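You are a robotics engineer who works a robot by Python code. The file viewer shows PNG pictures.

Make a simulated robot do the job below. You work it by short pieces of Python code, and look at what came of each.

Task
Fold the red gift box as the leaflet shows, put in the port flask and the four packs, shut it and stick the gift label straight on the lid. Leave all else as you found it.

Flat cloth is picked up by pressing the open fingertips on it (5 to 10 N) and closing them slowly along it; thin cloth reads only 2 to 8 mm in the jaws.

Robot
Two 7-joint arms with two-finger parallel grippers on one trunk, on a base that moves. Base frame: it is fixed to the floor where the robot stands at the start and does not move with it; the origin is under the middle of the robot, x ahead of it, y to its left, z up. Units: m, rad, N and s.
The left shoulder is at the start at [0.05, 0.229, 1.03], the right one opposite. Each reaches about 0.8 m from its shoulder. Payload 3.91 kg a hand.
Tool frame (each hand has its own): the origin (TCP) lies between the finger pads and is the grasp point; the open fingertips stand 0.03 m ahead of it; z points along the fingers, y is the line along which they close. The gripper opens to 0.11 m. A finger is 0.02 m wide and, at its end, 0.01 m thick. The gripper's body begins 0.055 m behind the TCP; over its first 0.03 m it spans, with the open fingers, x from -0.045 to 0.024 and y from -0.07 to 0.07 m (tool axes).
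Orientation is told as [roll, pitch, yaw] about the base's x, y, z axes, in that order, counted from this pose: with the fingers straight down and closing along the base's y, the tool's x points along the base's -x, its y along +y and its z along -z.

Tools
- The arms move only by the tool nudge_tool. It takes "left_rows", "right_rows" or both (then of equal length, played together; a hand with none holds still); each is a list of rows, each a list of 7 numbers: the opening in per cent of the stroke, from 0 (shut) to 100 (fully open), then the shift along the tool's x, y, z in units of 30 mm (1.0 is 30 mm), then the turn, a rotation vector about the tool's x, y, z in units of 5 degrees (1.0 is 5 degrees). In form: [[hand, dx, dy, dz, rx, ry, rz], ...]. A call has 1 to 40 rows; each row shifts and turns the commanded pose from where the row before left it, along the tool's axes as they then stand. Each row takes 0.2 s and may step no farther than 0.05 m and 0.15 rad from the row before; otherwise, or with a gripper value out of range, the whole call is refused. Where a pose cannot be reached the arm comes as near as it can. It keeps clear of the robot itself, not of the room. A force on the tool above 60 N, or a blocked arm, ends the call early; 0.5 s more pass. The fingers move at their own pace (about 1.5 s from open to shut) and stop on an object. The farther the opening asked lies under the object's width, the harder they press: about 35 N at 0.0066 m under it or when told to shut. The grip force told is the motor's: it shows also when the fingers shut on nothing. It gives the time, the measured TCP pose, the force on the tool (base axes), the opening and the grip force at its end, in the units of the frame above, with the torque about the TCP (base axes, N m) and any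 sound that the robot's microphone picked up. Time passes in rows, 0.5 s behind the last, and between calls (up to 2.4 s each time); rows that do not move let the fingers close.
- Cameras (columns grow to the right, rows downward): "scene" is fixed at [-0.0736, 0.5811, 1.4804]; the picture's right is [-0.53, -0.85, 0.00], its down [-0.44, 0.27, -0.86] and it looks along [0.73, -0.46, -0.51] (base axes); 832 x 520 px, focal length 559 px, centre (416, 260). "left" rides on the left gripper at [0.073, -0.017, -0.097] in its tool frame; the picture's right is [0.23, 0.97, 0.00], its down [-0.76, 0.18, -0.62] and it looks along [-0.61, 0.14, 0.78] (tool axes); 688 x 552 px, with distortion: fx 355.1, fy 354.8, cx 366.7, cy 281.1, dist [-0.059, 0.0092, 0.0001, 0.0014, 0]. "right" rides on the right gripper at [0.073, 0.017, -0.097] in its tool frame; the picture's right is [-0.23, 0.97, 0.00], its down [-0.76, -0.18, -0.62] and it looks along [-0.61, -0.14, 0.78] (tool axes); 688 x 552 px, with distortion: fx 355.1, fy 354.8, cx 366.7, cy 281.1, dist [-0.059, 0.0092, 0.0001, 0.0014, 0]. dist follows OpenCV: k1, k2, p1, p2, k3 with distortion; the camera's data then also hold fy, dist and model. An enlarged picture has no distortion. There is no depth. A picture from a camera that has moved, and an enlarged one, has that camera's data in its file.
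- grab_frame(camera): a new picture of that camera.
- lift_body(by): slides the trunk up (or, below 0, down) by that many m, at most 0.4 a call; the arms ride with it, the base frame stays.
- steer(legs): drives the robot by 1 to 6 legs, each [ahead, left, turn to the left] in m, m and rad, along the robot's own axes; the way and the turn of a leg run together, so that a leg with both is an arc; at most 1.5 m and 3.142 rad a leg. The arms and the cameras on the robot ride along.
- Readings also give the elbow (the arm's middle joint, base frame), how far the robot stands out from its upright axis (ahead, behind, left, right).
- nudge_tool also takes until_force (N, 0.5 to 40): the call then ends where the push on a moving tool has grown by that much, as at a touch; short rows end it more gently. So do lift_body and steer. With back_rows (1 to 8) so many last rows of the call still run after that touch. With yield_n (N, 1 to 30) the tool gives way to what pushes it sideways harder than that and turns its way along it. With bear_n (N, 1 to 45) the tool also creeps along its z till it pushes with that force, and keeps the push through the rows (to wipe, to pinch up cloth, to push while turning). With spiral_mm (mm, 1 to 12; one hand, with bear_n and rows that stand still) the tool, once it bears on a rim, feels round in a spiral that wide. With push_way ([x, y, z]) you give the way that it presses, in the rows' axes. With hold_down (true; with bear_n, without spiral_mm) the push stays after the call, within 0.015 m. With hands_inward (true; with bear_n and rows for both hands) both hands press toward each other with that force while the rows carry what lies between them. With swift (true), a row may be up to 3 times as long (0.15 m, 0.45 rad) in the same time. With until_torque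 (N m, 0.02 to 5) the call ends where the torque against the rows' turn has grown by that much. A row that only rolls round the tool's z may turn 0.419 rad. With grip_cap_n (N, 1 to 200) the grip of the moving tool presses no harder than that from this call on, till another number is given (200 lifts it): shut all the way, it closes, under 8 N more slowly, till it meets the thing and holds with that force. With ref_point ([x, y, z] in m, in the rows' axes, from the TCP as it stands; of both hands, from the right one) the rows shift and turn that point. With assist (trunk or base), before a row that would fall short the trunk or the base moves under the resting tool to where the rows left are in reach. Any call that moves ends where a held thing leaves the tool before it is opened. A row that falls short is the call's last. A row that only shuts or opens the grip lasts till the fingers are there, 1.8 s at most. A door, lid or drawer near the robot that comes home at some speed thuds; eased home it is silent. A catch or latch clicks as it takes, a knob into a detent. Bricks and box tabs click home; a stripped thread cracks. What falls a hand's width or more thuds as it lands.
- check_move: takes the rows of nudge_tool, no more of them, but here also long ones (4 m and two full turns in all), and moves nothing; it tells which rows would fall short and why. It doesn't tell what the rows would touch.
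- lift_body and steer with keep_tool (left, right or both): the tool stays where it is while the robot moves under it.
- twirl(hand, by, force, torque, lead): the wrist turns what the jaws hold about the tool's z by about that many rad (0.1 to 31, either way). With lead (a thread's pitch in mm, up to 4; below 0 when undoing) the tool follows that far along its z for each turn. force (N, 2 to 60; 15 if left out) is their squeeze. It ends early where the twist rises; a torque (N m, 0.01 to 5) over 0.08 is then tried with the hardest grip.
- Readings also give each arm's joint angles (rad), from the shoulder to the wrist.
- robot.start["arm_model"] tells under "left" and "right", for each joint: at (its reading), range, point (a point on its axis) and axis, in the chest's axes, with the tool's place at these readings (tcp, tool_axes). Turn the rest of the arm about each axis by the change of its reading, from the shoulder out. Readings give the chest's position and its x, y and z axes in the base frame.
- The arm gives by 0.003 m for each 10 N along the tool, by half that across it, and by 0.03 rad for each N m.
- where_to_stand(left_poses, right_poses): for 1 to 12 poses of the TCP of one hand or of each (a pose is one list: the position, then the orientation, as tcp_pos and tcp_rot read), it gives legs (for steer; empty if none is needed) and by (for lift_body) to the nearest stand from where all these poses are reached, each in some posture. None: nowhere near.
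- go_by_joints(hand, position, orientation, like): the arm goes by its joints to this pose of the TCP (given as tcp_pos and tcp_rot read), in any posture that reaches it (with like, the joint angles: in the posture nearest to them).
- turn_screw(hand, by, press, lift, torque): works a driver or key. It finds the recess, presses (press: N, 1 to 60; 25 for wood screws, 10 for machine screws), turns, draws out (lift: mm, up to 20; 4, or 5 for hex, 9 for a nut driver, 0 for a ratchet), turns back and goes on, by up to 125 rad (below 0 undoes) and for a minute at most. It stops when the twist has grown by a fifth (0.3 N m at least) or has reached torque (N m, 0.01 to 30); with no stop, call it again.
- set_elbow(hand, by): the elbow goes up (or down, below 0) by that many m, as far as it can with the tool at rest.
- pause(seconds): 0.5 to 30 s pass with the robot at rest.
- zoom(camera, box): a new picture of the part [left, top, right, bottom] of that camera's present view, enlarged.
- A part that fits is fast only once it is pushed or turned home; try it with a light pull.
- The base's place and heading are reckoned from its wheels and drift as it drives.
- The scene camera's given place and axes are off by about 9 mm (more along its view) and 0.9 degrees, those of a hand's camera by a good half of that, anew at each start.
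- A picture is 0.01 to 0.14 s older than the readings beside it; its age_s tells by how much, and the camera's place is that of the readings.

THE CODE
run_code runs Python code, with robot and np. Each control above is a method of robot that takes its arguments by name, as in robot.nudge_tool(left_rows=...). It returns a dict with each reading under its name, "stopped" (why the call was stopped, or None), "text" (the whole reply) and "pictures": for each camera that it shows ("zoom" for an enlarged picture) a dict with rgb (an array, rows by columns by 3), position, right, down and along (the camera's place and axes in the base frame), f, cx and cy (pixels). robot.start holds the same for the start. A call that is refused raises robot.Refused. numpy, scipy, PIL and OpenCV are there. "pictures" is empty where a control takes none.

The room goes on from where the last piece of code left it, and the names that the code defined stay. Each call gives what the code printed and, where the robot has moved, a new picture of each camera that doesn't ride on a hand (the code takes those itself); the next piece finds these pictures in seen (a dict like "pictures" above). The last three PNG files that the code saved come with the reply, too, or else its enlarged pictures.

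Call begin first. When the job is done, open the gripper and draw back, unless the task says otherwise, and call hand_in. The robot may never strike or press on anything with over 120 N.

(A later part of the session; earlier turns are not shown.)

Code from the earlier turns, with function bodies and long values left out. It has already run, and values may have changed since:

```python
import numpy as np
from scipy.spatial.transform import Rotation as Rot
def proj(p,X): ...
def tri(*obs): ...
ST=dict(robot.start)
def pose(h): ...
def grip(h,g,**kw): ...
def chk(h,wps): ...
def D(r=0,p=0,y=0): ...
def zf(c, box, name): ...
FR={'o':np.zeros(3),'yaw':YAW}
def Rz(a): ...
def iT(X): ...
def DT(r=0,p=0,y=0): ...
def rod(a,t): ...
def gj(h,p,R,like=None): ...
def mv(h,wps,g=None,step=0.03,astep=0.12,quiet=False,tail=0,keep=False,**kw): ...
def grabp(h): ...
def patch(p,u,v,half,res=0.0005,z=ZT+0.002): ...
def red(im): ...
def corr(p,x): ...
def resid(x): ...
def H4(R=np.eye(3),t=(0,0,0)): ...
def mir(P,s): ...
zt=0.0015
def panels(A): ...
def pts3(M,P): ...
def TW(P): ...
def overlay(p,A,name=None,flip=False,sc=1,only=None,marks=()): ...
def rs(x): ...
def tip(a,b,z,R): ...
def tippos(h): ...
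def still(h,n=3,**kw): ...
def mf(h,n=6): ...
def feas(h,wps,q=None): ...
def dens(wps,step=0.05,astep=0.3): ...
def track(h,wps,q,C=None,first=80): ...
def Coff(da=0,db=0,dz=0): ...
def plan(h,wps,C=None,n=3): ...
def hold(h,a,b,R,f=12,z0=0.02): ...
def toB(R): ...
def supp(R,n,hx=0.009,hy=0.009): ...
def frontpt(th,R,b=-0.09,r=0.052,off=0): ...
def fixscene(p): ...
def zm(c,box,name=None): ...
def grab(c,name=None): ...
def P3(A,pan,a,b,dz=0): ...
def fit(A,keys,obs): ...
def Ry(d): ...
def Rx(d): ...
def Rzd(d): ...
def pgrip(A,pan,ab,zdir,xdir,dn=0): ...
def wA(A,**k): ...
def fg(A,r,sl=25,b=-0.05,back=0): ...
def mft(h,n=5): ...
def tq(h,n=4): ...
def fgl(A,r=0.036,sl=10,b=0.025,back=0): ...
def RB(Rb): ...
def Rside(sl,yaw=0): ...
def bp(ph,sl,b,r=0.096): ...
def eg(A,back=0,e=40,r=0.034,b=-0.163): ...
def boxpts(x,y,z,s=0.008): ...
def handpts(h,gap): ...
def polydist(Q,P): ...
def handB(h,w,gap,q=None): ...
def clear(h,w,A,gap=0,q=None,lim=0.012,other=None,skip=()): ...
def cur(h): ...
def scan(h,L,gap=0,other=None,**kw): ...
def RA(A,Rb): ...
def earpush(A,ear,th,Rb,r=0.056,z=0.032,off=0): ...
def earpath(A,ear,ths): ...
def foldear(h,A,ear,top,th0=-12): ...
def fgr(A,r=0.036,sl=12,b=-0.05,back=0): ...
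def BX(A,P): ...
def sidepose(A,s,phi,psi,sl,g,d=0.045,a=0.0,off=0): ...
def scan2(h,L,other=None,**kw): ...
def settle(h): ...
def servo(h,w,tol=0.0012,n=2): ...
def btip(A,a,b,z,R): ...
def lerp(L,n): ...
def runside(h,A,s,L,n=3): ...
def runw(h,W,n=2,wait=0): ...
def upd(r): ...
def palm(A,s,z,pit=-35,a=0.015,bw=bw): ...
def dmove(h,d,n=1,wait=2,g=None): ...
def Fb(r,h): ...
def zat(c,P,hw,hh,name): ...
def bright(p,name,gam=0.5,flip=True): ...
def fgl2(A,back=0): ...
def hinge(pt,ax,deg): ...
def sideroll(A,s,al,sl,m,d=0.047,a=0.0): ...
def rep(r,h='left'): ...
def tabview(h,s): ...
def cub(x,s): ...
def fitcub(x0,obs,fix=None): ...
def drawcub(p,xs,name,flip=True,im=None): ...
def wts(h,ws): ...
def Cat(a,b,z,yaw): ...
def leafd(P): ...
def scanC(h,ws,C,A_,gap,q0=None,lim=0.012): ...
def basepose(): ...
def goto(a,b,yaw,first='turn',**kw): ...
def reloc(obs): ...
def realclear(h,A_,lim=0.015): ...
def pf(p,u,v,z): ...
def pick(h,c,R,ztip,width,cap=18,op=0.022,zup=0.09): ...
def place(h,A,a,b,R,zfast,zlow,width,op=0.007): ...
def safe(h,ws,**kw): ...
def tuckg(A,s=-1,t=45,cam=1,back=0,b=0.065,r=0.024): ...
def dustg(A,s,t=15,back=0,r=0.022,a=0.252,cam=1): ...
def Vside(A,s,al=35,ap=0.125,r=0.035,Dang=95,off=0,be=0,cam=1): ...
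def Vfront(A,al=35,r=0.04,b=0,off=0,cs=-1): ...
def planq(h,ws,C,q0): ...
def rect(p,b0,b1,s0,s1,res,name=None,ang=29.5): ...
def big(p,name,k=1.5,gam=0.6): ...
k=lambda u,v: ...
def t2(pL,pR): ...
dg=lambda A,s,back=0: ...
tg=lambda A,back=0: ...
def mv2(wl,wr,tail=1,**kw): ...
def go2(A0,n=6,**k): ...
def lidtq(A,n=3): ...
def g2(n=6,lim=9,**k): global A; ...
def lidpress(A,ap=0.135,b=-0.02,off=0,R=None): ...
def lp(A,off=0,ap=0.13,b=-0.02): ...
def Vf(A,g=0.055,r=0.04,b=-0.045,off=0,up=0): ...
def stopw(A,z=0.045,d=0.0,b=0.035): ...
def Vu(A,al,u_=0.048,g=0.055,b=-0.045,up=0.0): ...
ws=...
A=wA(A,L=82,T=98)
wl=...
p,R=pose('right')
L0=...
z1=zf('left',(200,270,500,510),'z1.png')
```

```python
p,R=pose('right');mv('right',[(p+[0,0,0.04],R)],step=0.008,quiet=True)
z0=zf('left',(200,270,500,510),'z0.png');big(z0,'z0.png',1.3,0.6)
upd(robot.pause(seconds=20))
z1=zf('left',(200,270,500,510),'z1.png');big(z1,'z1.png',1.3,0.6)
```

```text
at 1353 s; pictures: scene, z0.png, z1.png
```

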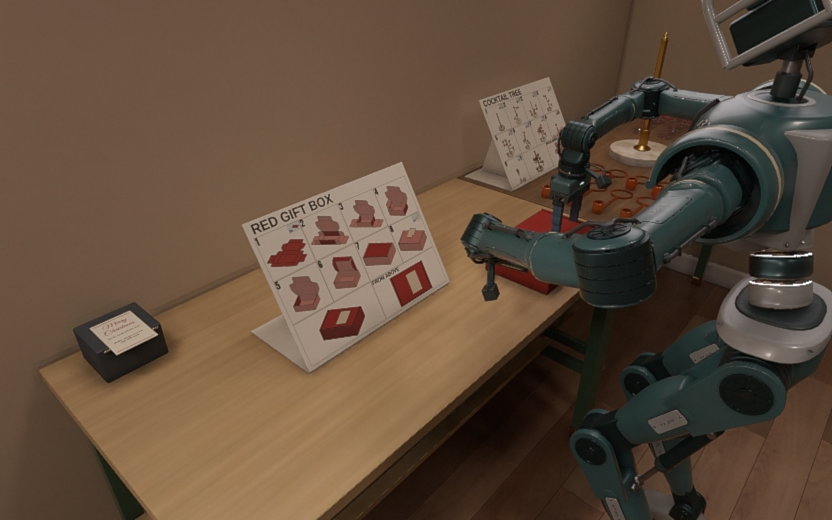

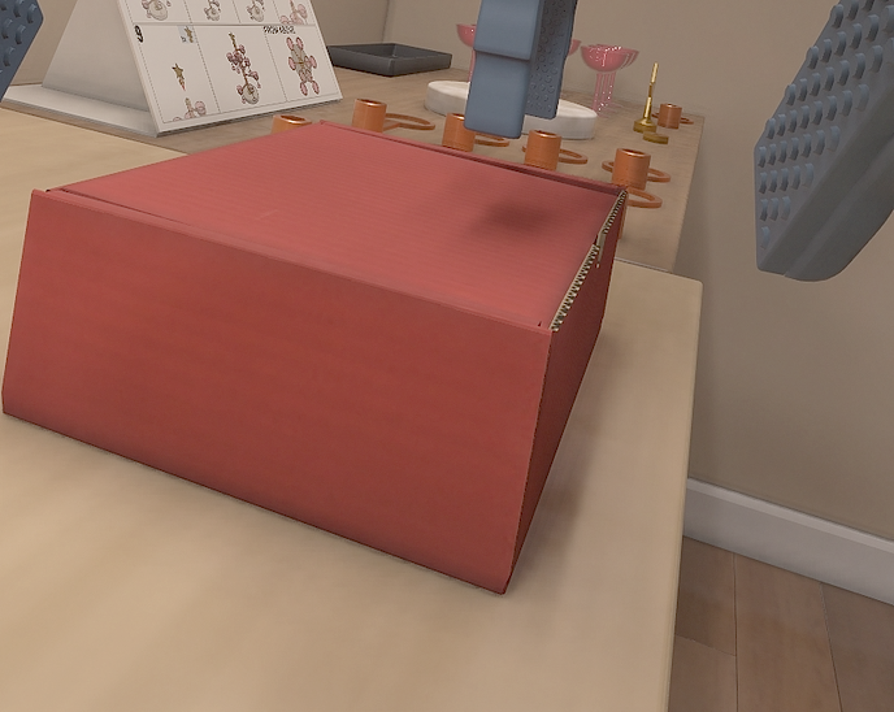

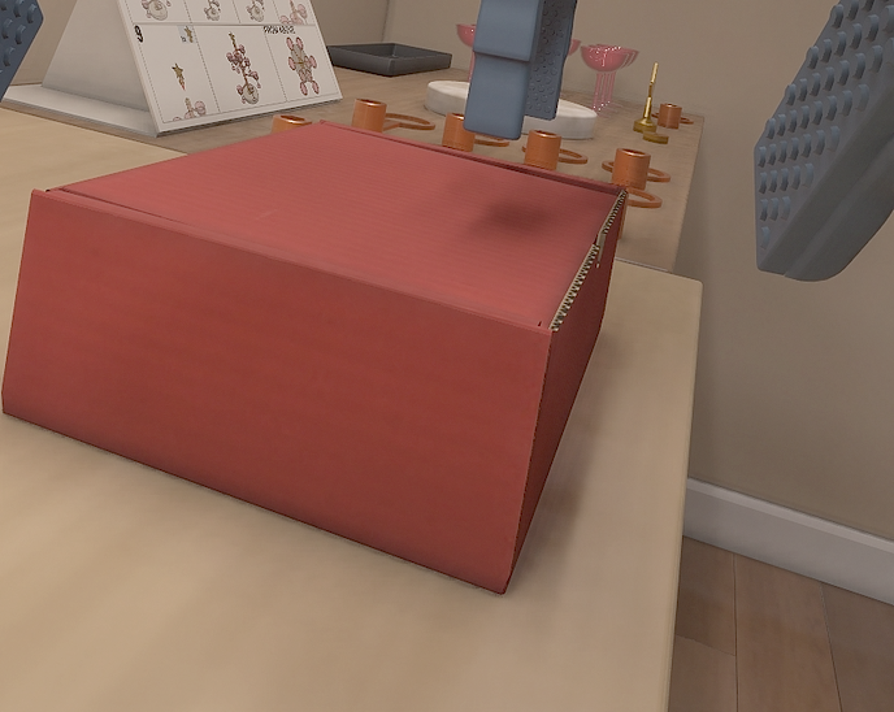

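```python
A=wA(A,L=92,T=90,Dl=90,Dr=90)
safe('right',[tip(-0.02,-0.03,0.19,DT(0,0,0))],g=100,quiet=True,tail=3)
pr=grab('right','r.png');overlay(pr,A,'ovr.png',True,sc=1.3,only=['L','F','Rl','Rr'])
safe('right',[tip(-0.03,-0.22,0.19,DT(0,0,0))],keep=True,quiet=True)
safe('left',[tip(0.0,0.24,0.17,DT(0,-30,-30)),tip(0.03,0.21,0.17,DT(0,-25,0))],keep=True,quiet=True,tail=1)
realclear('left',A);realclear('right',A)
print(tippos('left'),tippos('right'),ST['stands out'])
```

```text
every row is in reach
every row is in reach
every row is in reach
[] elbow [-0.1974  0.4735  0.308 ] fore-leaf 0.306
[] elbow [-0.1627 -0.4915  0.4018] fore-leaf 0.506
[0.0292 0.2088 0.1698] [-0.0308 -0.2188  0.1914] [0.446, 0.295, 0.551, 0.531]
at 1359 s; pictures: scene, r.png, ovr.png
```

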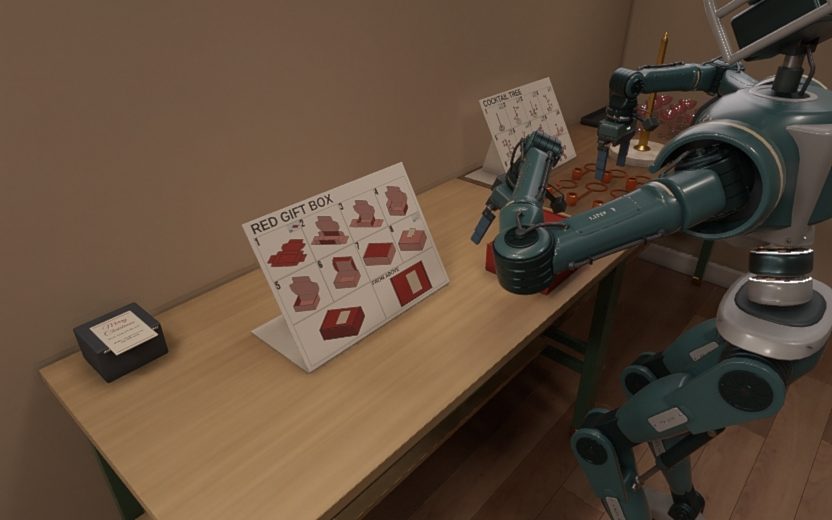

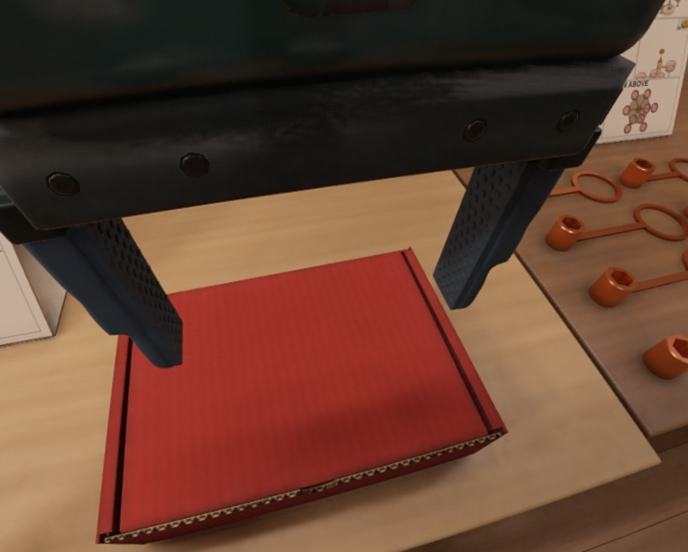

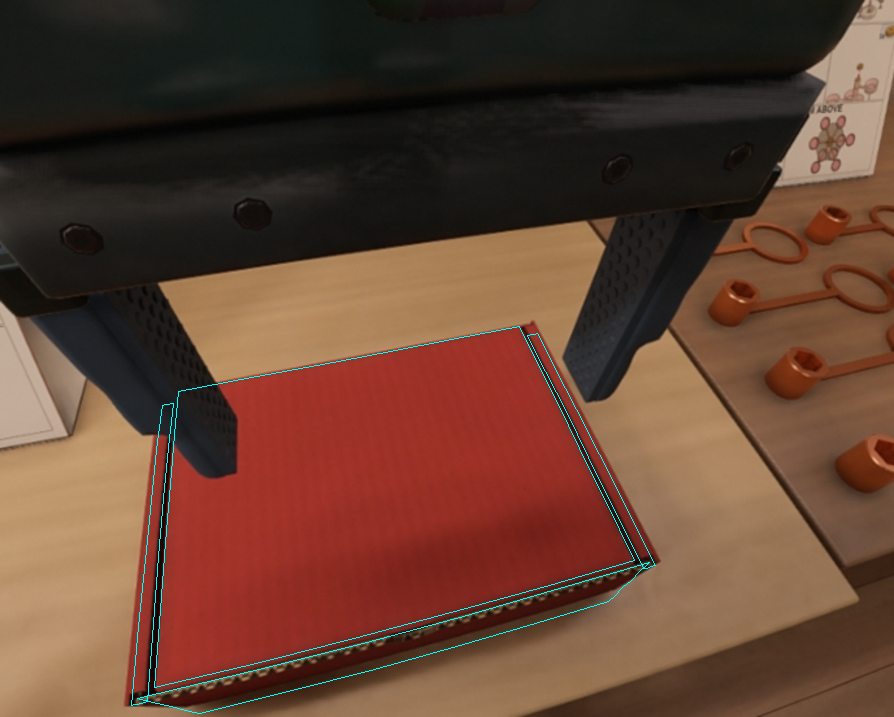

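```python
def RH(pitch=0,yaw=0,cs=1,roll=0):
    z=np.array([np.cos(np.radians(pitch)),0,-np.sin(np.radians(pitch))]);x=np.array([0,cs,0.])
    return Rz(FR['yaw'])@Rzd(yaw)@Rot.from_rotvec(z*np.radians(roll)).as_matrix()@np.c_[x,np.cross(z,x),z]
for cs in (1,-1):
    for C in [(-0.37,0.62,0.38,0),(-0.37,0.72,0.32,0),(-0.37,0.50,0.32,0)]:
        print('disp cs',cs,C);plan('left',[tip(0.30,0.834,0.072,RH(4,0,cs)),tip(0.378,0.834,0.072,RH(4,0,cs)),tip(0.33,0.834,0.13,RH(4,0,cs))],Cat(*C),n=2)
    for C in [(-0.50,-0.05,0.38,0),(-0.50,-0.15,0.38,0),(-0.50,0.05,0.38,0)]:
        print('box cs',cs,C);plan('left',[tip(-0.02,-0.037,0.13,RH(8,0,cs)),tip(-0.02,-0.037,0.088,RH(8,0,cs)),tip(-0.07,-0.037,0.09,RH(8,0,cs))],Cat(*C),n=2)
```

```text
disp cs 1 (-0.37, 0.62, 0.38, 0)
  seed 2 err 0.0000 marg 0.84 [ 0.97  0.65 -1.63  1.38 -0.74 -0.91  0.56] [ 0.99  0.66 -1.45  1.41 -0.62 -0.8   0.35] elbow z 0.23
  seed 0 err 0.0000 marg 0.84 [ 0.9   0.65 -1.51  1.38 -0.77 -0.87  0.51] [ 0.94  0.65 -1.37  1.41 -0.63 -0.78  0.3 ] elbow z 0.22
disp cs 1 (-0.37, 0.72, 0.32, 0)
  seed 2 err 0.0000 marg 0.72 [ 1.12  0.48 -1.68  1.48 -0.49 -1.1   0.35] [ 1.13  0.48 -1.49  1.47 -0.4  -1.01  0.14] elbow z 0.19
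  seed 0 err 0.0000 marg 0.72 [ 1.05  0.48 -1.58  1.48 -0.53 -1.06  0.28] [ 1.08  0.47 -1.42  1.47 -0.42 -0.99  0.1 ] elbow z 0.18
disp cs 1 (-0.37, 0.5, 0.32, 0)
  seed 0 err 0.0000 marg 1.02 [ 0.9   0.95 -1.35  1.49 -0.78 -0.63  0.53] [ 1.01  0.94 -1.31  1.49 -0.55 -0.56  0.32] elbow z 0.19
  seed 2 err 0.0000 marg 1.02 [ 1.    0.95 -1.5   1.49 -0.77 -0.67  0.6 ] [ 1.08  0.95 -1.41  1.49 -0.56 -0.58  0.39] elbow z 0.20
box cs 1 (-0.5, -0.05, 0.38, 0)
  seed 4 err 0.0000 marg 0.56 [ 0.34  0.25 -1.14  1.96 -0.91 -1.3  -0.34] [ 0.16  0.26 -1.17  1.95 -1.1  -1.26 -0.25] elbow z 0.08
  seed 6 err 0.0000 marg 0.56 [ 0.36  0.26 -1.16  1.96 -0.9  -1.32 -0.32] [ 0.18  0.27 -1.19  1.95 -1.09 -1.28 -0.25] elbow z 0.08
  seed 0 err 0.0000 marg 0.38 [ 0.8   0.34 -1.61  1.96 -0.64 -1.63  0.  ] [ 0.46  0.34 -1.48  1.95 -0.93 -1.53 -0.09] elbow z 0.11
box cs 1 (-0.5, -0.15, 0.38, 0)
  seed 3 err 0.0000 marg 0.37 [-0.04  0.32 -0.67  2.15 -0.86 -0.9  -0.56] [-0.2   0.37 -0.73  2.14 -1.1  -0.87 -0.35] elbow z 0.08
  seed 4 err 0.0000 marg 0.37 [ 0.27  0.57 -1.03  2.15 -0.81 -1.19 -0.26] [ 0.08  0.58 -1.05  2.14 -1.03 -1.16 -0.16] elbow z 0.11
  seed 0 err 0.0000 marg 0.37 [ 0.76  0.68 -1.56  2.15 -0.67 -1.48  0.06] [ 0.46  0.68 -1.46  2.14 -0.91 -1.44  0.03] elbow z 0.15
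box cs 1 (-0.5, 0.05, 0.38, 0)
  seed 6 err 0.0000 marg 0.37 [ 0.47 -0.03 -1.29  1.67 -0.93 -1.41 -0.27] [ 0.3  -0.02 -1.32  1.67 -1.11 -1.4  -0.21] elbow z 0.09
  seed 4 err 0.0000 marg 0.37 [ 0.44 -0.04 -1.26  1.67 -0.95 -1.39 -0.28] [ 0.28 -0.02 -1.31  1.67 -1.12 -1.38 -0.22] elbow z 0.08
  seed 0 err 0.0000 marg 0.32 [ 0.85  0.01 -1.65  1.67 -0.58 -1.69  0.02] [ 0.5   0.01 -1.52  1.67 -0.93 -1.58 -0.1 ] elbow z 0.11
disp cs -1 (-0.37, 0.62, 0.38, 0)
  seed 6 err 0.0000 marg 0.42 [ 1.11  0.63 -1.85  1.38 -0.66 -0.98 -2.47] [ 1.22  0.65 -1.8   1.41 -0.54 -0.91 -2.59] elbow z 0.25
  seed 9 err 0.0000 marg 0.38 [ 0.35  0.32 -0.48  1.38  2.18  0.38 -0.17] [ 0.52  0.41 -0.61  1.41  2.48  0.5  -0.31] elbow z 0.11
  seed 0 err 0.0000 marg 0.36 [ 0.27  0.03 -0.09  1.38 -0.48 -0.16  2.11] [ 0.39  0.08 -0.15  1.41 -0.32 -0.31  2.02] elbow z 0.09
disp cs -1 (-0.37, 0.72, 0.32, 0)
  seed 6 err 0.0000 marg 0.33 [ 1.33  0.43 -1.99  1.48 -0.36 -1.18 -2.59] [ 1.45  0.43 -1.96  1.47 -0.24 -1.1  -2.67] elbow z 0.23
  seed 9 err 0.0000 marg 0.31 [ 0.43  0.15 -0.57  1.48  2.35  0.62 -0.45] [ 0.6   0.19 -0.63  1.47  2.55  0.71 -0.54] elbow z 0.05
  seed 0 err 0.0000 marg 0.27 [ 0.34 -0.03 -0.34  1.48 -0.77 -0.47  2.41] [ 0.49 -0.01 -0.36  1.47 -0.59 -0.58  2.27] elbow z 0.03
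disp cs -1 (-0.37, 0.5, 0.32, 0)
  seed 8 err 0.0000 marg 0.78 [ 0.3   0.46 -0.18  1.49 -0.04 -0.26  2.1 ] [ 0.45  0.46 -0.18  1.49  0.15 -0.38  1.91] elbow z 0.06
  seed 2 err 0.0000 marg 0.77 [ 0.3   0.43 -0.15  1.49  0.05 -0.26  1.98] [ 0.44  0.43 -0.15  1.49  0.19 -0.39  1.84] elbow z 0.06
  seed 0 err 0.0000 marg 0.77 [ 0.3   0.43 -0.15  1.49  0.05 -0.26  1.98] [ 0.44  0.43 -0.15  1.49  0.19 -0.39  1.84] elbow z 0.06
box cs -1 (-0.5, -0.05, 0.38, 0)
  seed 9 err 0.0000 marg 0.47 [ 0.05  0.07 -0.86  1.96  2.09  1.01 -0.55] [-0.06  0.14 -0.95  1.95  1.92  1.03 -0.37] elbow z 0.07
  seed 4 err 0.0000 marg 0.29 [-0.05 -0.03 -0.75  1.96 -1.09 -0.88  2.51] [-0.18  0.04 -0.83  1.95 -1.29 -0.88  2.72] elbow z 0.07
  seed 0 err 0.0000 marg 0.27 [ 0.05  0.07 -0.85  1.96 -1.05 -1.01  2.59] [-0.14  0.08 -0.87  1.95 -1.27 -0.93  2.74] elbow z 0.07
box cs -1 (-0.5, -0.15, 0.38, 0)
  seed 8 err 0.0000 marg 0.37 [-0.17  0.13 -0.51  2.15 -0.83 -0.73  2.37] [-0.42  0.05 -0.45  2.14 -1.08 -0.51  2.51] elbow z 0.07
  seed 7 err 0.0000 marg 0.37 [-0.15  0.17 -0.54  2.15 -0.84 -0.76  2.42] [-0.41  0.07 -0.47  2.14 -1.09 -0.54  2.53] elbow z 0.07
  seed 0 err 0.0000 marg 0.37 [-0.12  0.21 -0.57  2.15 -0.85 -0.8   2.46] [-0.4   0.09 -0.49  2.14 -1.1  -0.56  2.55] elbow z 0.07
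box cs -1 (-0.5, 0.05, 0.38, 0)
  seed 9 err 0.0000 marg 0.28 [ 0.25 -0.12 -1.07  1.67  2.03  1.2  -0.4 ] [ 0.14 -0.07 -1.17  1.67  1.9   1.24 -0.28] elbow z 0.08
  seed 4 err 0.0000 marg 0.15 [ 0.18 -0.16 -1.01  1.67 -1.17 -1.13  2.7 ] [ 0.07 -0.1  -1.11  1.67 -1.3  -1.16  2.84] elbow z 0.07
  seed 0 err 0.0000 marg 0.13 [ 0.24 -0.12 -1.07  1.67 -1.12 -1.19  2.74] [ 0.09 -0.1  -1.12  1.67 -1.29 -1.18  2.84] elbow z 0.08
at 1359 s; pictures: none, as the robot has not moved
```

```python
goto(-0.39,0.60,0,first='move')
print(tippos('left'),tippos('right'))
w=[tip(0.25,0.834,0.15,DT(0,-35,0))]
scan('left',[(x,None) for x in dens([pose('left')]+w)],gap=0.11)
safe('left',w,tail=3)
p1=grab('left','l.png')
z1=zat('left',(0.42,0.834,0.072),120,96,'z1.png')
```

```text
base [-0.391  0.61   0.944] None []
[0.0407 0.8353 0.17  ] [-0.0126  0.4085  0.1919]
  e0.000 m0.25 [0.041 0.835 0.17 ] []
  e0.000 m0.38 [0.083 0.835 0.166] []
  e0.000 m0.52 [0.124 0.835 0.162] []
  e0.000 m0.68 [0.166 0.835 0.158] []
  e0.000 m0.79 [0.208 0.834 0.154] []
  e0.000 m0.85 [0.25  0.834 0.15 ] []
every row is in reach
t 1367.6 stopped: None
  left p [0.2329 0.8339 0.1732] rpy [  0.3 -35.    0.1] F [0.4 0.2 0.2] T [ 0.01  0.01 -0.01] gap 0.1096 gf 0.1
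at 1368 s; pictures: scene, l.png, z1.png
```

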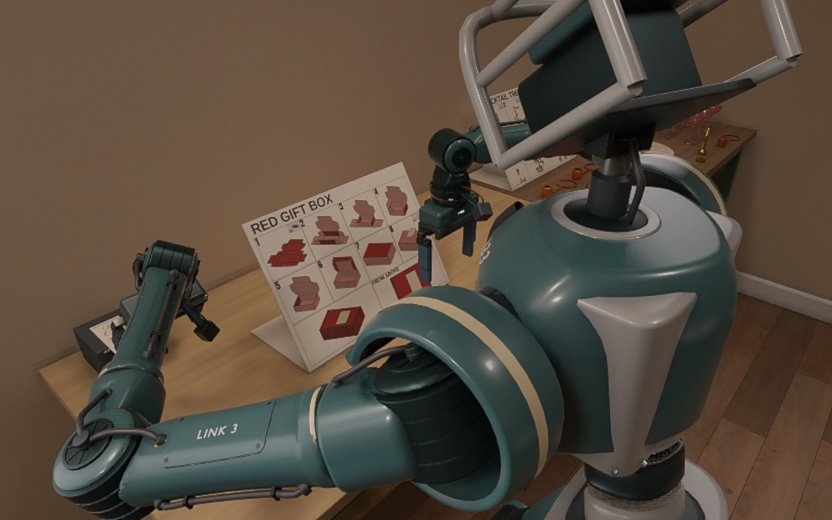

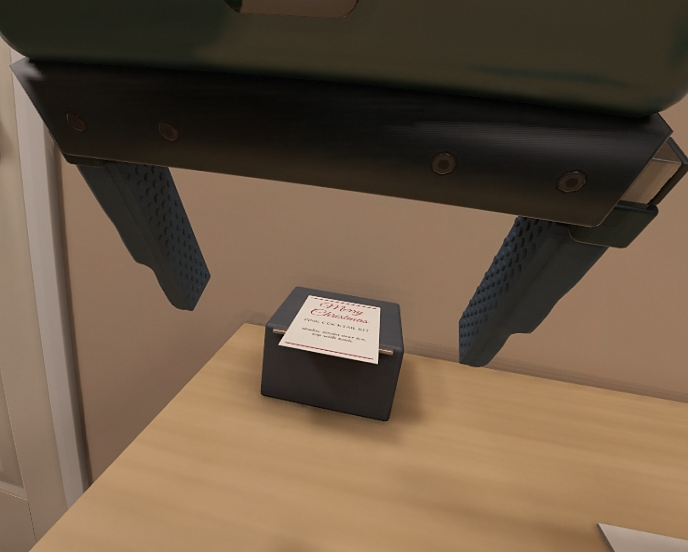

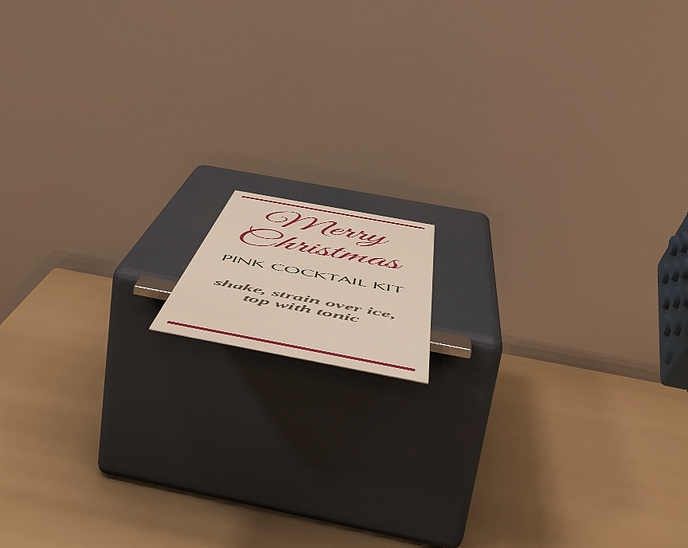

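```python
w=[tip(0.24,0.834,0.15,RH(35,0,1,roll=-45)) ,tip(0.28,0.834,0.135,RH(25,0,1))]
print(np.round(toB(pose('left')[1]),2),np.round(toB(w[0][1]),2))
if toB(w[0][1])[2,0]>0: w[0]=tip(0.24,0.834,0.15,RH(35,0,1,roll=45))
scan('left',[(x,None) for x in dens([pose('left')]+w)],gap=0.11)
safe('left',w,tail=3)
p2=grab('left','l.png')
z2=zat('left',(0.41,0.834,0.072),120,96,'z2.png')
```

```text
[[-0.82 -0.    0.57]
 [-0.    1.    0.01]
 [-0.57  0.   -0.82]] [[-0.41  0.41  0.82]
 [ 0.71  0.71  0.  ]
 [-0.58  0.58 -0.57]]
  e0.000 m0.75 [0.25  0.834 0.149] []
  e0.000 m0.83 [0.247 0.835 0.149] []
  e0.000 m0.83 [0.244 0.835 0.149] []
  e0.000 m0.76 [0.24  0.834 0.15 ] []
  e0.000 m0.81 [0.253 0.834 0.145] []
  e0.000 m0.86 [0.267 0.834 0.14 ] []
  e0.000 m0.92 [0.28  0.834 0.135] []
every row is in reach
t 1371.3 stopped: None
  left p [0.2512 0.8346 0.1496] rpy [ 64.9  -0.3 -90.4] F [-0.7  0.1 -0.7] T [-0.03  0.01 -0.02] gap 0.1096 gf 0.1
at 1371 s; pictures: scene, l.png, z2.png
```

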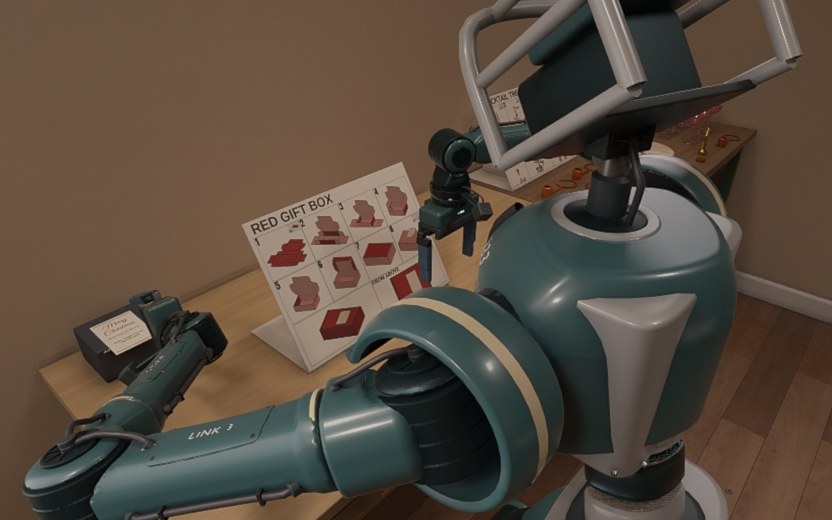

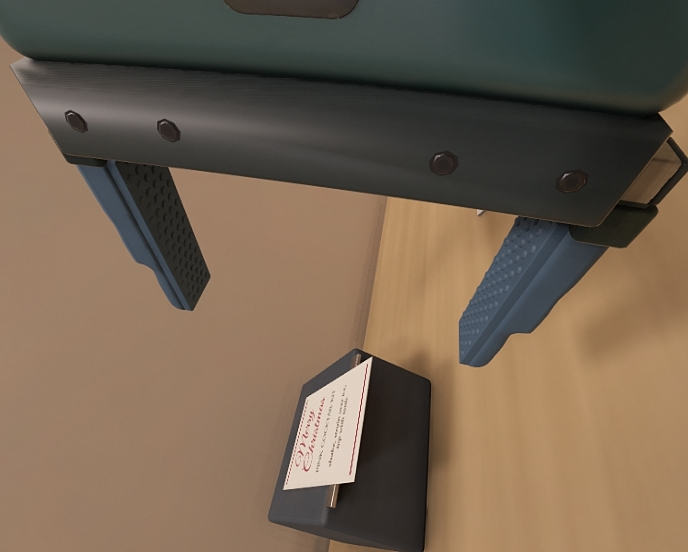

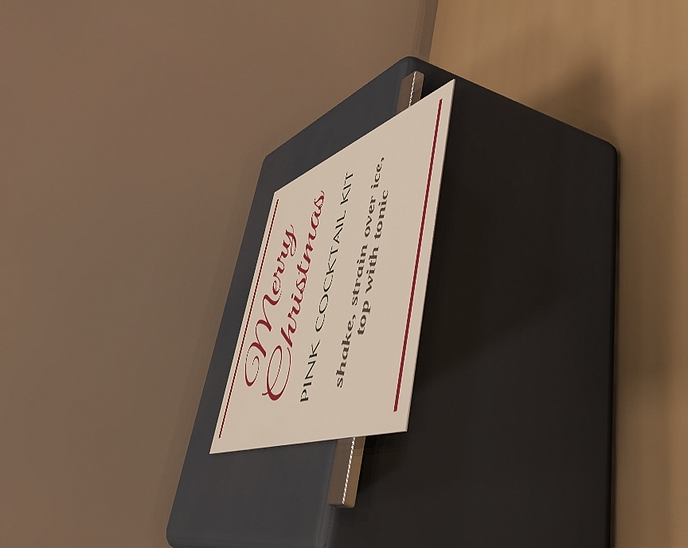

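```python
def tf(*obs):
    X,e=tri(*[(p,p['rgb'].shape[1]-1-u,p['rgb'].shape[0]-1-v) for p,u,v in obs]);return iT(X),e
LC=[]
for n,a_,b_ in [('NL',(149,329),(407,431)),('NR',(428,382),(454,79)),('FR',(435,224),(274,193)),('FL',(234,190),(210,453)),('barL',(134,289),(345,506)),('barR',(471,350),(416,72))]:
    X,e=tf((z1,*a_),(z2,*b_));print(n,np.round(X,4),e);LC.append(X)
LC=np.array(LC)
print(np.linalg.norm(LC[0]-LC[1]),np.linalg.norm(LC[1]-LC[2]),np.linalg.norm(LC[2]-LC[3]),np.linalg.norm(LC[3]-LC[0]))
for p,pts in[(z1,[(149,329),(428,382),(435,224),(234,190)]),(z2,[(407,431),(454,79),(274,193),(210,453)])]:
    print([np.round(pf(p,u,v,0.072),4) for u,v in pts])
```

```text
NL [0.3481 0.8775 0.077 ] [0.0001, 0.0001]
NR [0.3497 0.8024 0.0769] [0.0001, 0.0001]
FR [0.4622 0.804  0.0777] [0.0001, 0.0001]
FL [0.4574 0.879  0.079 ] [0.0, 0.0]
barL [0.3724 0.8896 0.0755] [0.0002, 0.0002]
barR [0.3744 0.791  0.0756] [0.0, 0.0]
0.07513313850943462 0.11248226681239781 0.07518455314736741 0.10932583582918058
[array([0.3571, 0.8799, 0.072 ]), array([0.3585, 0.8019, 0.072 ]), array([0.4769, 0.8035, 0.072 ]), array([0.4755, 0.8824, 0.072 ])]
[array([0.3574, 0.8758, 0.072 ]), array([0.359 , 0.7971, 0.072 ]), array([0.4806, 0.7975, 0.072 ]), array([0.4792, 0.8767, 0.072 ])]
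at 1371 s; pictures: none, as the robot has not moved
```

```python
Rl=RH(1,1.0,1)
w=[tip(0.29,0.839,0.10,RH(10,1,1)),tip(0.32,0.8395,0.078,Rl),tip(0.338,0.8398,0.0765,Rl)]
scan('left',[(x,None) for x in dens([pose('left')]+w)],gap=0.03)
safe('left',w[:2],g=28,step=0.015,tail=2);servo('left',w[1]);mv('left',w[2:],step=0.008,keep=True,quiet=True);servo('left',w[2])
realclear('left',None);print(tippos('left'),mft('left'))
p3=grab('left','l.png')
z3=zat('left',(0.37,0.84,0.075),150,120,'z3.png')
```

```text
e0.000 m0.90 [0.278 0.834 0.137] []
  e0.000 m1.07 [0.29  0.839 0.1  ] []
  e0.000 m0.91 [0.32  0.839 0.078] ['body-table:9']
  e0.000 m0.85 [0.338 0.84  0.076] ['body-table:8']
every row is in reach
t 1373.7 stopped: None
  left p [0.2921 0.8394 0.0749] rpy [ 89.   -0.1 -89.1] F [ 0.  -0.9  0.3] T [ 0.01 -0.   -0.01] gap 0.0442 gf 0.0
['body-table:7'] elbow [-0.1232  0.9597  0.2118] fore-leaf 0.16
[0.3361 0.8377 0.0754] (array([-0.4,  0.2,  0. ]), array([-0.01,  0.  ,  0.02]))
at 1380 s; pictures: scene, l.png, z3.png
```

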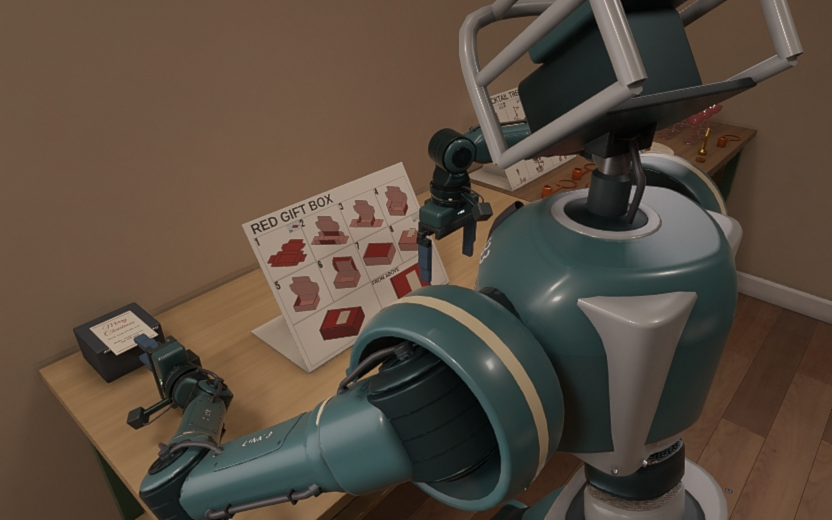

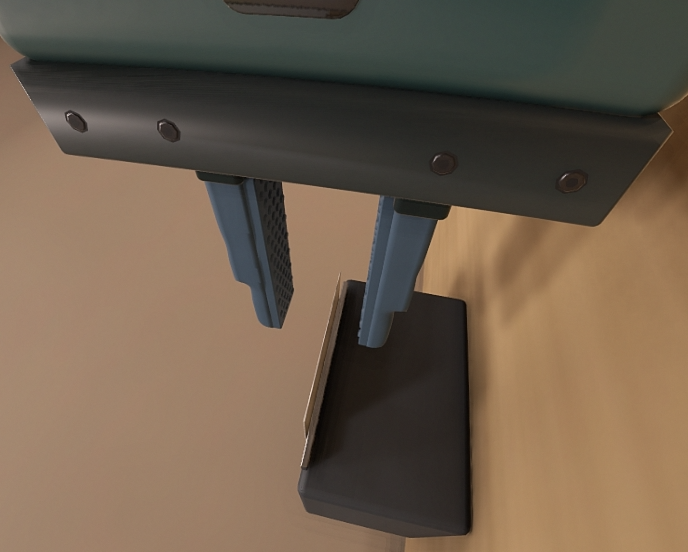

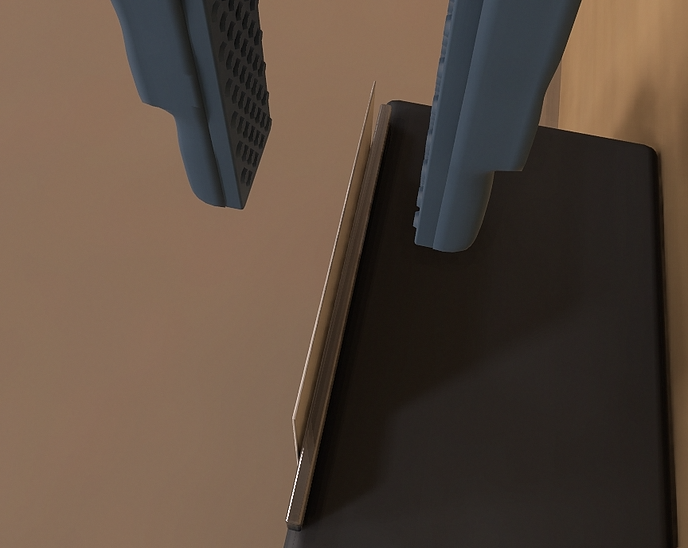

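```python
for n,a_,b_,c_ in [('NL',(149,329),(407,431),(294,419)),('NR',(428,382),(454,79),(375,81)),('barL',(134,290),(347,506),(291,523)),('barR',(471,351),(417,72),(386,106))]:
    print(n,*tf((z1,*a_),(z2,*b_),(z3,*c_)),'| 2-3',*tf((z2,*b_),(z3,*c_)),'| 1-3',*tf((z1,*a_),(z3,*c_)))
# fingertip check: inner edge corners
p,R=pose('left');g=ST['left_finger_gap']
for sy in(1,-1):
    for sx in(1,-1):
        q=proj(z3,p+R@np.array([0.01*sx,sy*g/2,0.03]))[0];print(sx,sy,np.round([687-q[0],547-q[1]]))
```

```text
NL [0.3505 0.8777 0.0755] [0.0005, 0.0006, 0.0003] | 2-3 [0.3513 0.8773 0.0753] [0.0003, 0.0003] | 1-3 [0.3507 0.878  0.0754] [0.0003, 0.0003]
NR [0.3518 0.8019 0.0757] [0.0004, 0.0007, 0.0004] | 2-3 [0.3528 0.801  0.0754] [0.0004, 0.0004] | 1-3 [0.3521 0.8022 0.0755] [0.0002, 0.0002]
barL [0.3745 0.8898 0.0739] [0.0004, 0.0005, 0.0003] | 2-3 [0.3757 0.8894 0.0737] [0.0002, 0.0002] | 1-3 [0.3744 0.89   0.0738] [0.0002, 0.0002]
barR [0.3769 0.7902 0.0739] [0.0005, 0.0007, 0.0004] | 2-3 [0.3784 0.789  0.0736] [0.0003, 0.0003] | 1-3 [0.3771 0.7905 0.0737] [0.0002, 0.0002]
1 1 [250. 206.]
-1 1 [279. 119.]
1 -1 [417. 239.]
-1 -1 [433. 147.]
at 1380 s; pictures: none, as the robot has not moved
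```

```python
Rl=RH(0.4,1.0,1)
wg=tip(0.3705,0.8398,0.0757,Rl)
mv('left',[tip(0.345,0.8395,0.0762,Rl)],step=0.006,quiet=True,tail=2);servo('left',tip(0.345,0.8395,0.0760,Rl),tol=0.0007,n=3);print(tippos('left'))
mv('left',[wg],step=0.005,keep=True,quiet=True,tail=2);servo('left',wg,tol=0.0007,n=3);print(tippos('left'),mft('left'))
grip('left',8,grip_cap_n=20);grip('left',0,grip_cap_n=20);still('left',2);print(tippos('left'),mft('left'),ST['left_finger_gap'])
z4=zat('left',(0.385,0.84,0.075),150,120,'z4.png')
for i in range(3):
    r=dmove('left',(-0.002,0,0.0003),1,2);print(tippos('left'),mft('left',3),ST['left_finger_gap'])
    if np.linalg.norm(ST['left_mean force'])>5: break
z5=zat('left',(0.385,0.84,0.075),150,120,'z5.png')
```

```text
[0.345  0.8396 0.0765]
[0.3727 0.8404 0.0761] (array([0. , 0.1, 0. ]), array([0.02, 0.02, 0.  ]))
t 1390.5 stopped: None
  left p [0.3426 0.8395 0.0763] rpy [ 89.5   0.2 -88.7] F [ 0.8  0.4 -0.8] T [-0.04 -0.03  0.  ] gap 0.0098 gf 0.0
t 1391.2 stopped: None
  left p [0.3403 0.8384 0.0774] rpy [ 89.5   0.2 -88.8] F [-0.4 -1.1  0.1] T [-0.02  0.02  0.  ] gap 0.0 gf 30.5
[0.3705 0.8393 0.0771] (array([ 0.2, -0.1,  0.1]), array([0.01, 0.01, 0.03])) 0.0
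[0.369  0.8397 0.0779] (array([ 0. , -0. , -0.2]), array([-0.02, -0.  , -0.03])) 0.0
[0.3664 0.8401 0.0789] (array([0. , 0.1, 0.1]), array([ 0.01, -0.03,  0.  ])) 0.0
[0.3654 0.8399 0.0796] (array([ 0.4, -0.2,  0.1]), array([ 0.02, -0.02,  0.02])) 0.0
at 1397 s; pictures: scene, z4.png, z5.png
```

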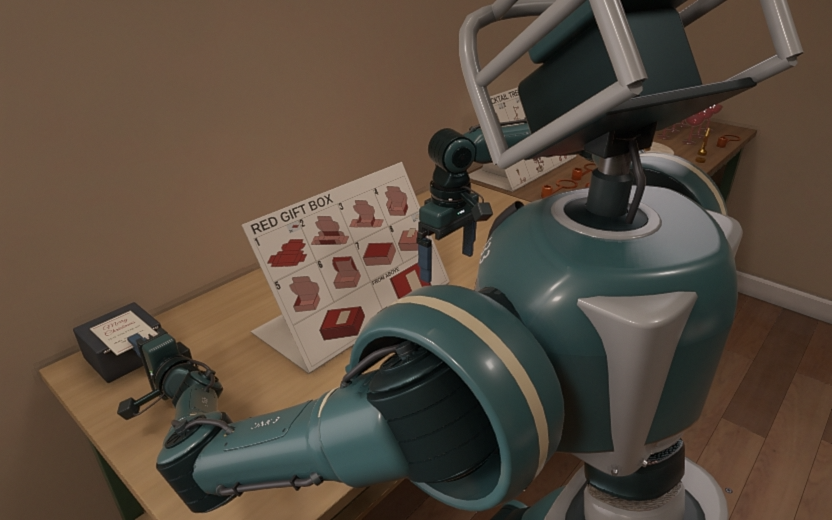

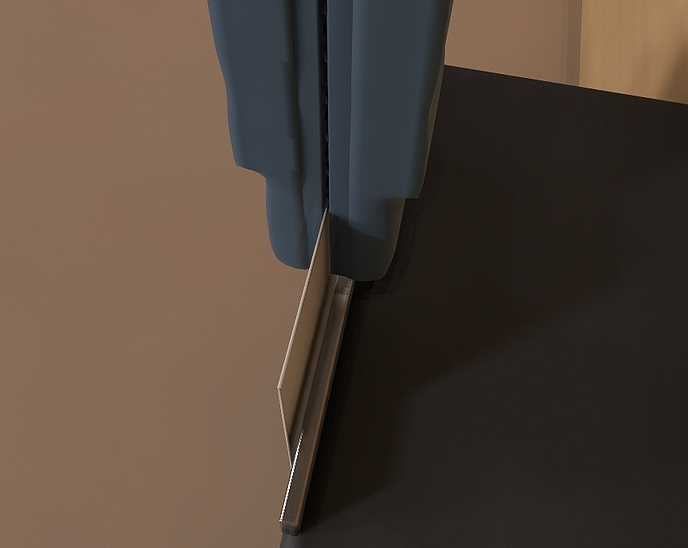

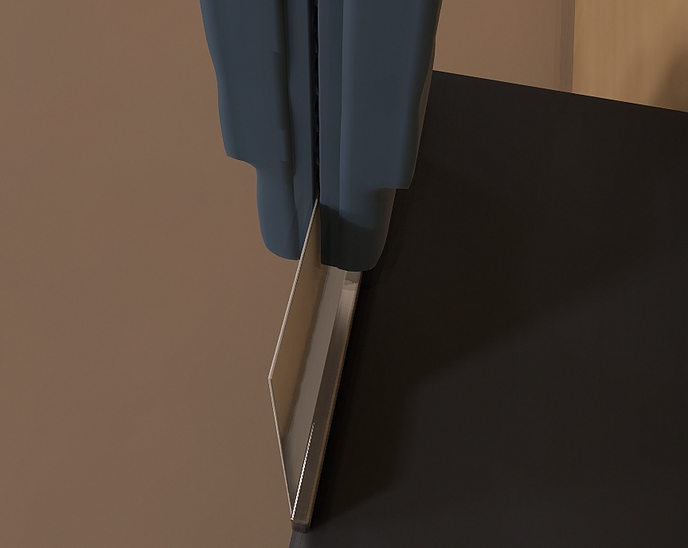

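```python
r=dmove('left',(-0.01,0,0.008),4,2);print(tippos('left'),mft('left',3))
z4=zat('left',(0.39,0.84,0.085),180,144,'z4.png')
r=dmove('left',(-0.02,0,0.03),5,2);print(tippos('left'),mft('left',3))
p5=grab('left','l.png')
ps=zat('scene',(0.38,0.84,0.09),70,45,'zs.png')
```

```text
[0.3556 0.8394 0.0891] (array([-0.1,  0.3,  0.1]), array([-0.02,  0.01,  0.03]))
[0.3363 0.84   0.1177] (array([-0.2,  0.4, -0. ]), array([-0.02, -0.  ,  0.02]))
at 1401 s; pictures: scene, z4.png, l.png, zs.png
```

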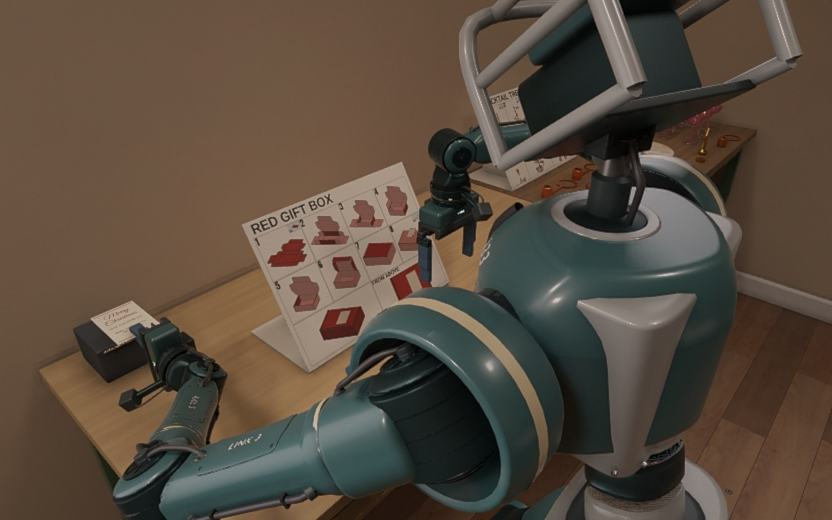

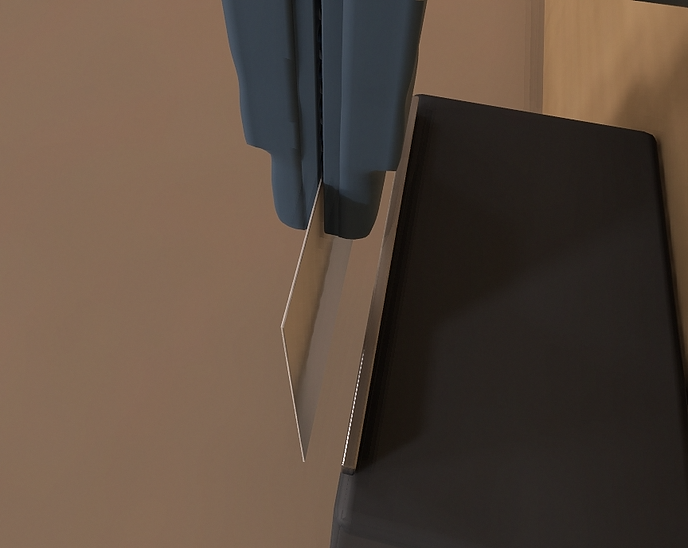

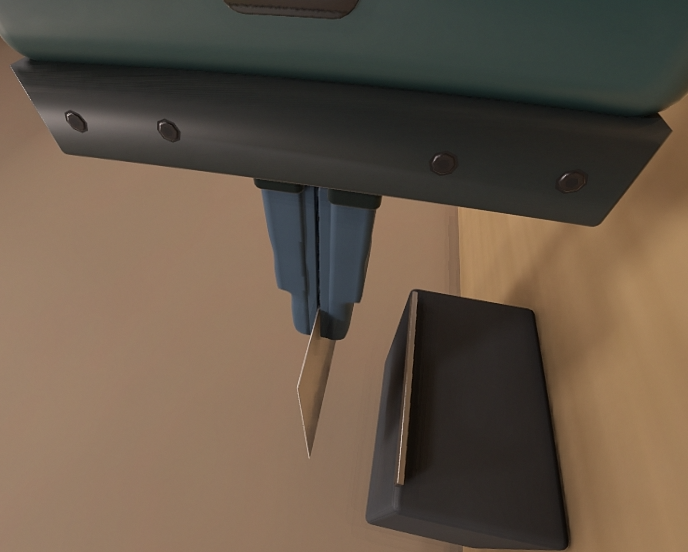

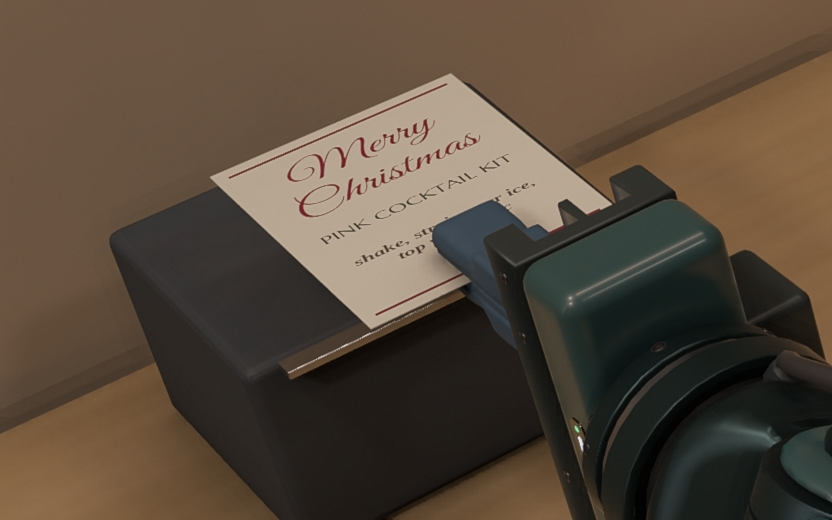

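```python
Rl=RH(5,0,1)
w=[tip(0.25,0.83,0.16,Rl),tip(0.14,0.80,0.17,Rl)]
scan('left',[(x,None) for x in w],gap=0.0)
safe('left',w,step=0.02,tail=1)
b0=basepose();print(b0)
goto(-0.53,b0[1],b0[2],first='move')
print(tippos('left'),tippos('right'),iT(ST['left_elbow']))
goto(-0.53,-0.07,0,first='move')
print(tippos('left'),tippos('right'),ST['left_finger_gap'])
pl=grab('left','l.png')
```

```text
e0.000 m0.80 [0.25 0.83 0.16] []
  e0.000 m0.39 [0.14 0.8  0.17] []
every row is in reach
t 1403.5 stopped: None
  left p [0.1078 0.8013 0.1719] rpy [ 85.2  -0.2 -90. ] F [-0.3  0.8 -0.2] T [-0.   -0.01  0.01] gap 0.0 gf 30.5
(np.float64(-0.39120732837998373), np.float64(0.6097685295444369), np.float64(0.9436348722944085))
base [-0.525  0.604  0.944] None []
[0.0008 0.8022 0.1706] [-0.1505  0.4085  0.1914] [-0.3374  1.0715  0.2499]
base [-0.527 -0.063  1.402] None []
[0.0033 0.1379 0.1703] [-0.148 -0.257  0.192] 0.0
at 1412 s; pictures: scene, l.png
```

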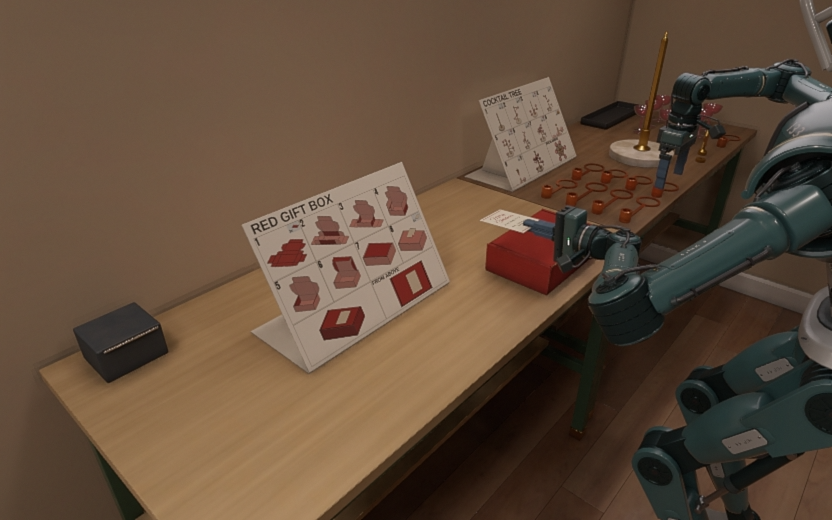

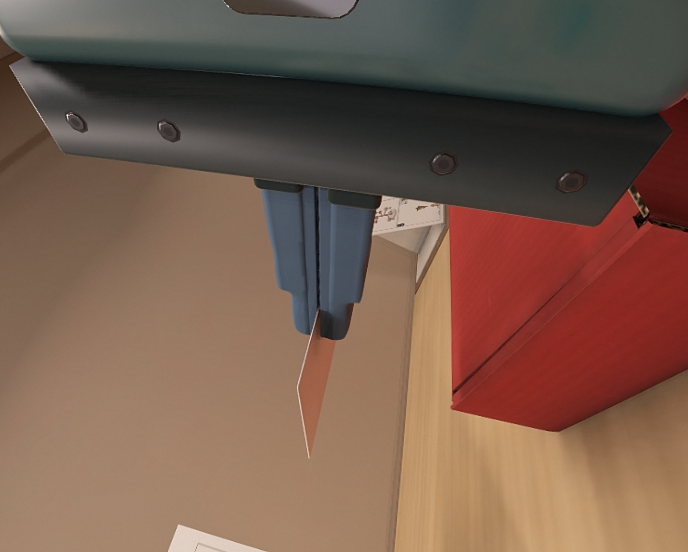

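```python
b0=basepose();goto(-0.478,-0.07,b0[2],first='move')
print(tippos('left'),tippos('right'))
w=[tip(-0.04,-0.15,0.19,DT(0,0,0)),tip(0.0,-0.035,0.185,DT(0,0,0))]
oth=cur('left');res=[clear('right',x,A,0.11,other=oth) for x in dens([pose('right')]+w)];print(res)
assert not any(res)
safe('right',w,tail=3)
pa=grab('right','r.png');overlay(pa,A,'ovr.png',True,sc=1.5,only=['L','F','Rl','Rr'])
```

```text
base [-0.48  -0.067  1.001] None []
[0.0509 0.1304 0.1699] [-0.0987 -0.2646  0.1911]
[[], [], [], [], [], [], []]
every row is in reach
t 1415.6 stopped: None
  right p [-0.0002 -0.0344  0.2174] rpy [ 0.   0.1 -0.1] F [ 0.6 -0.5 -0.5] T [-0.    0.02  0.04] gap 0.1099 gf 0.1
at 1416 s; pictures: scene, r.png, ovr.png
```

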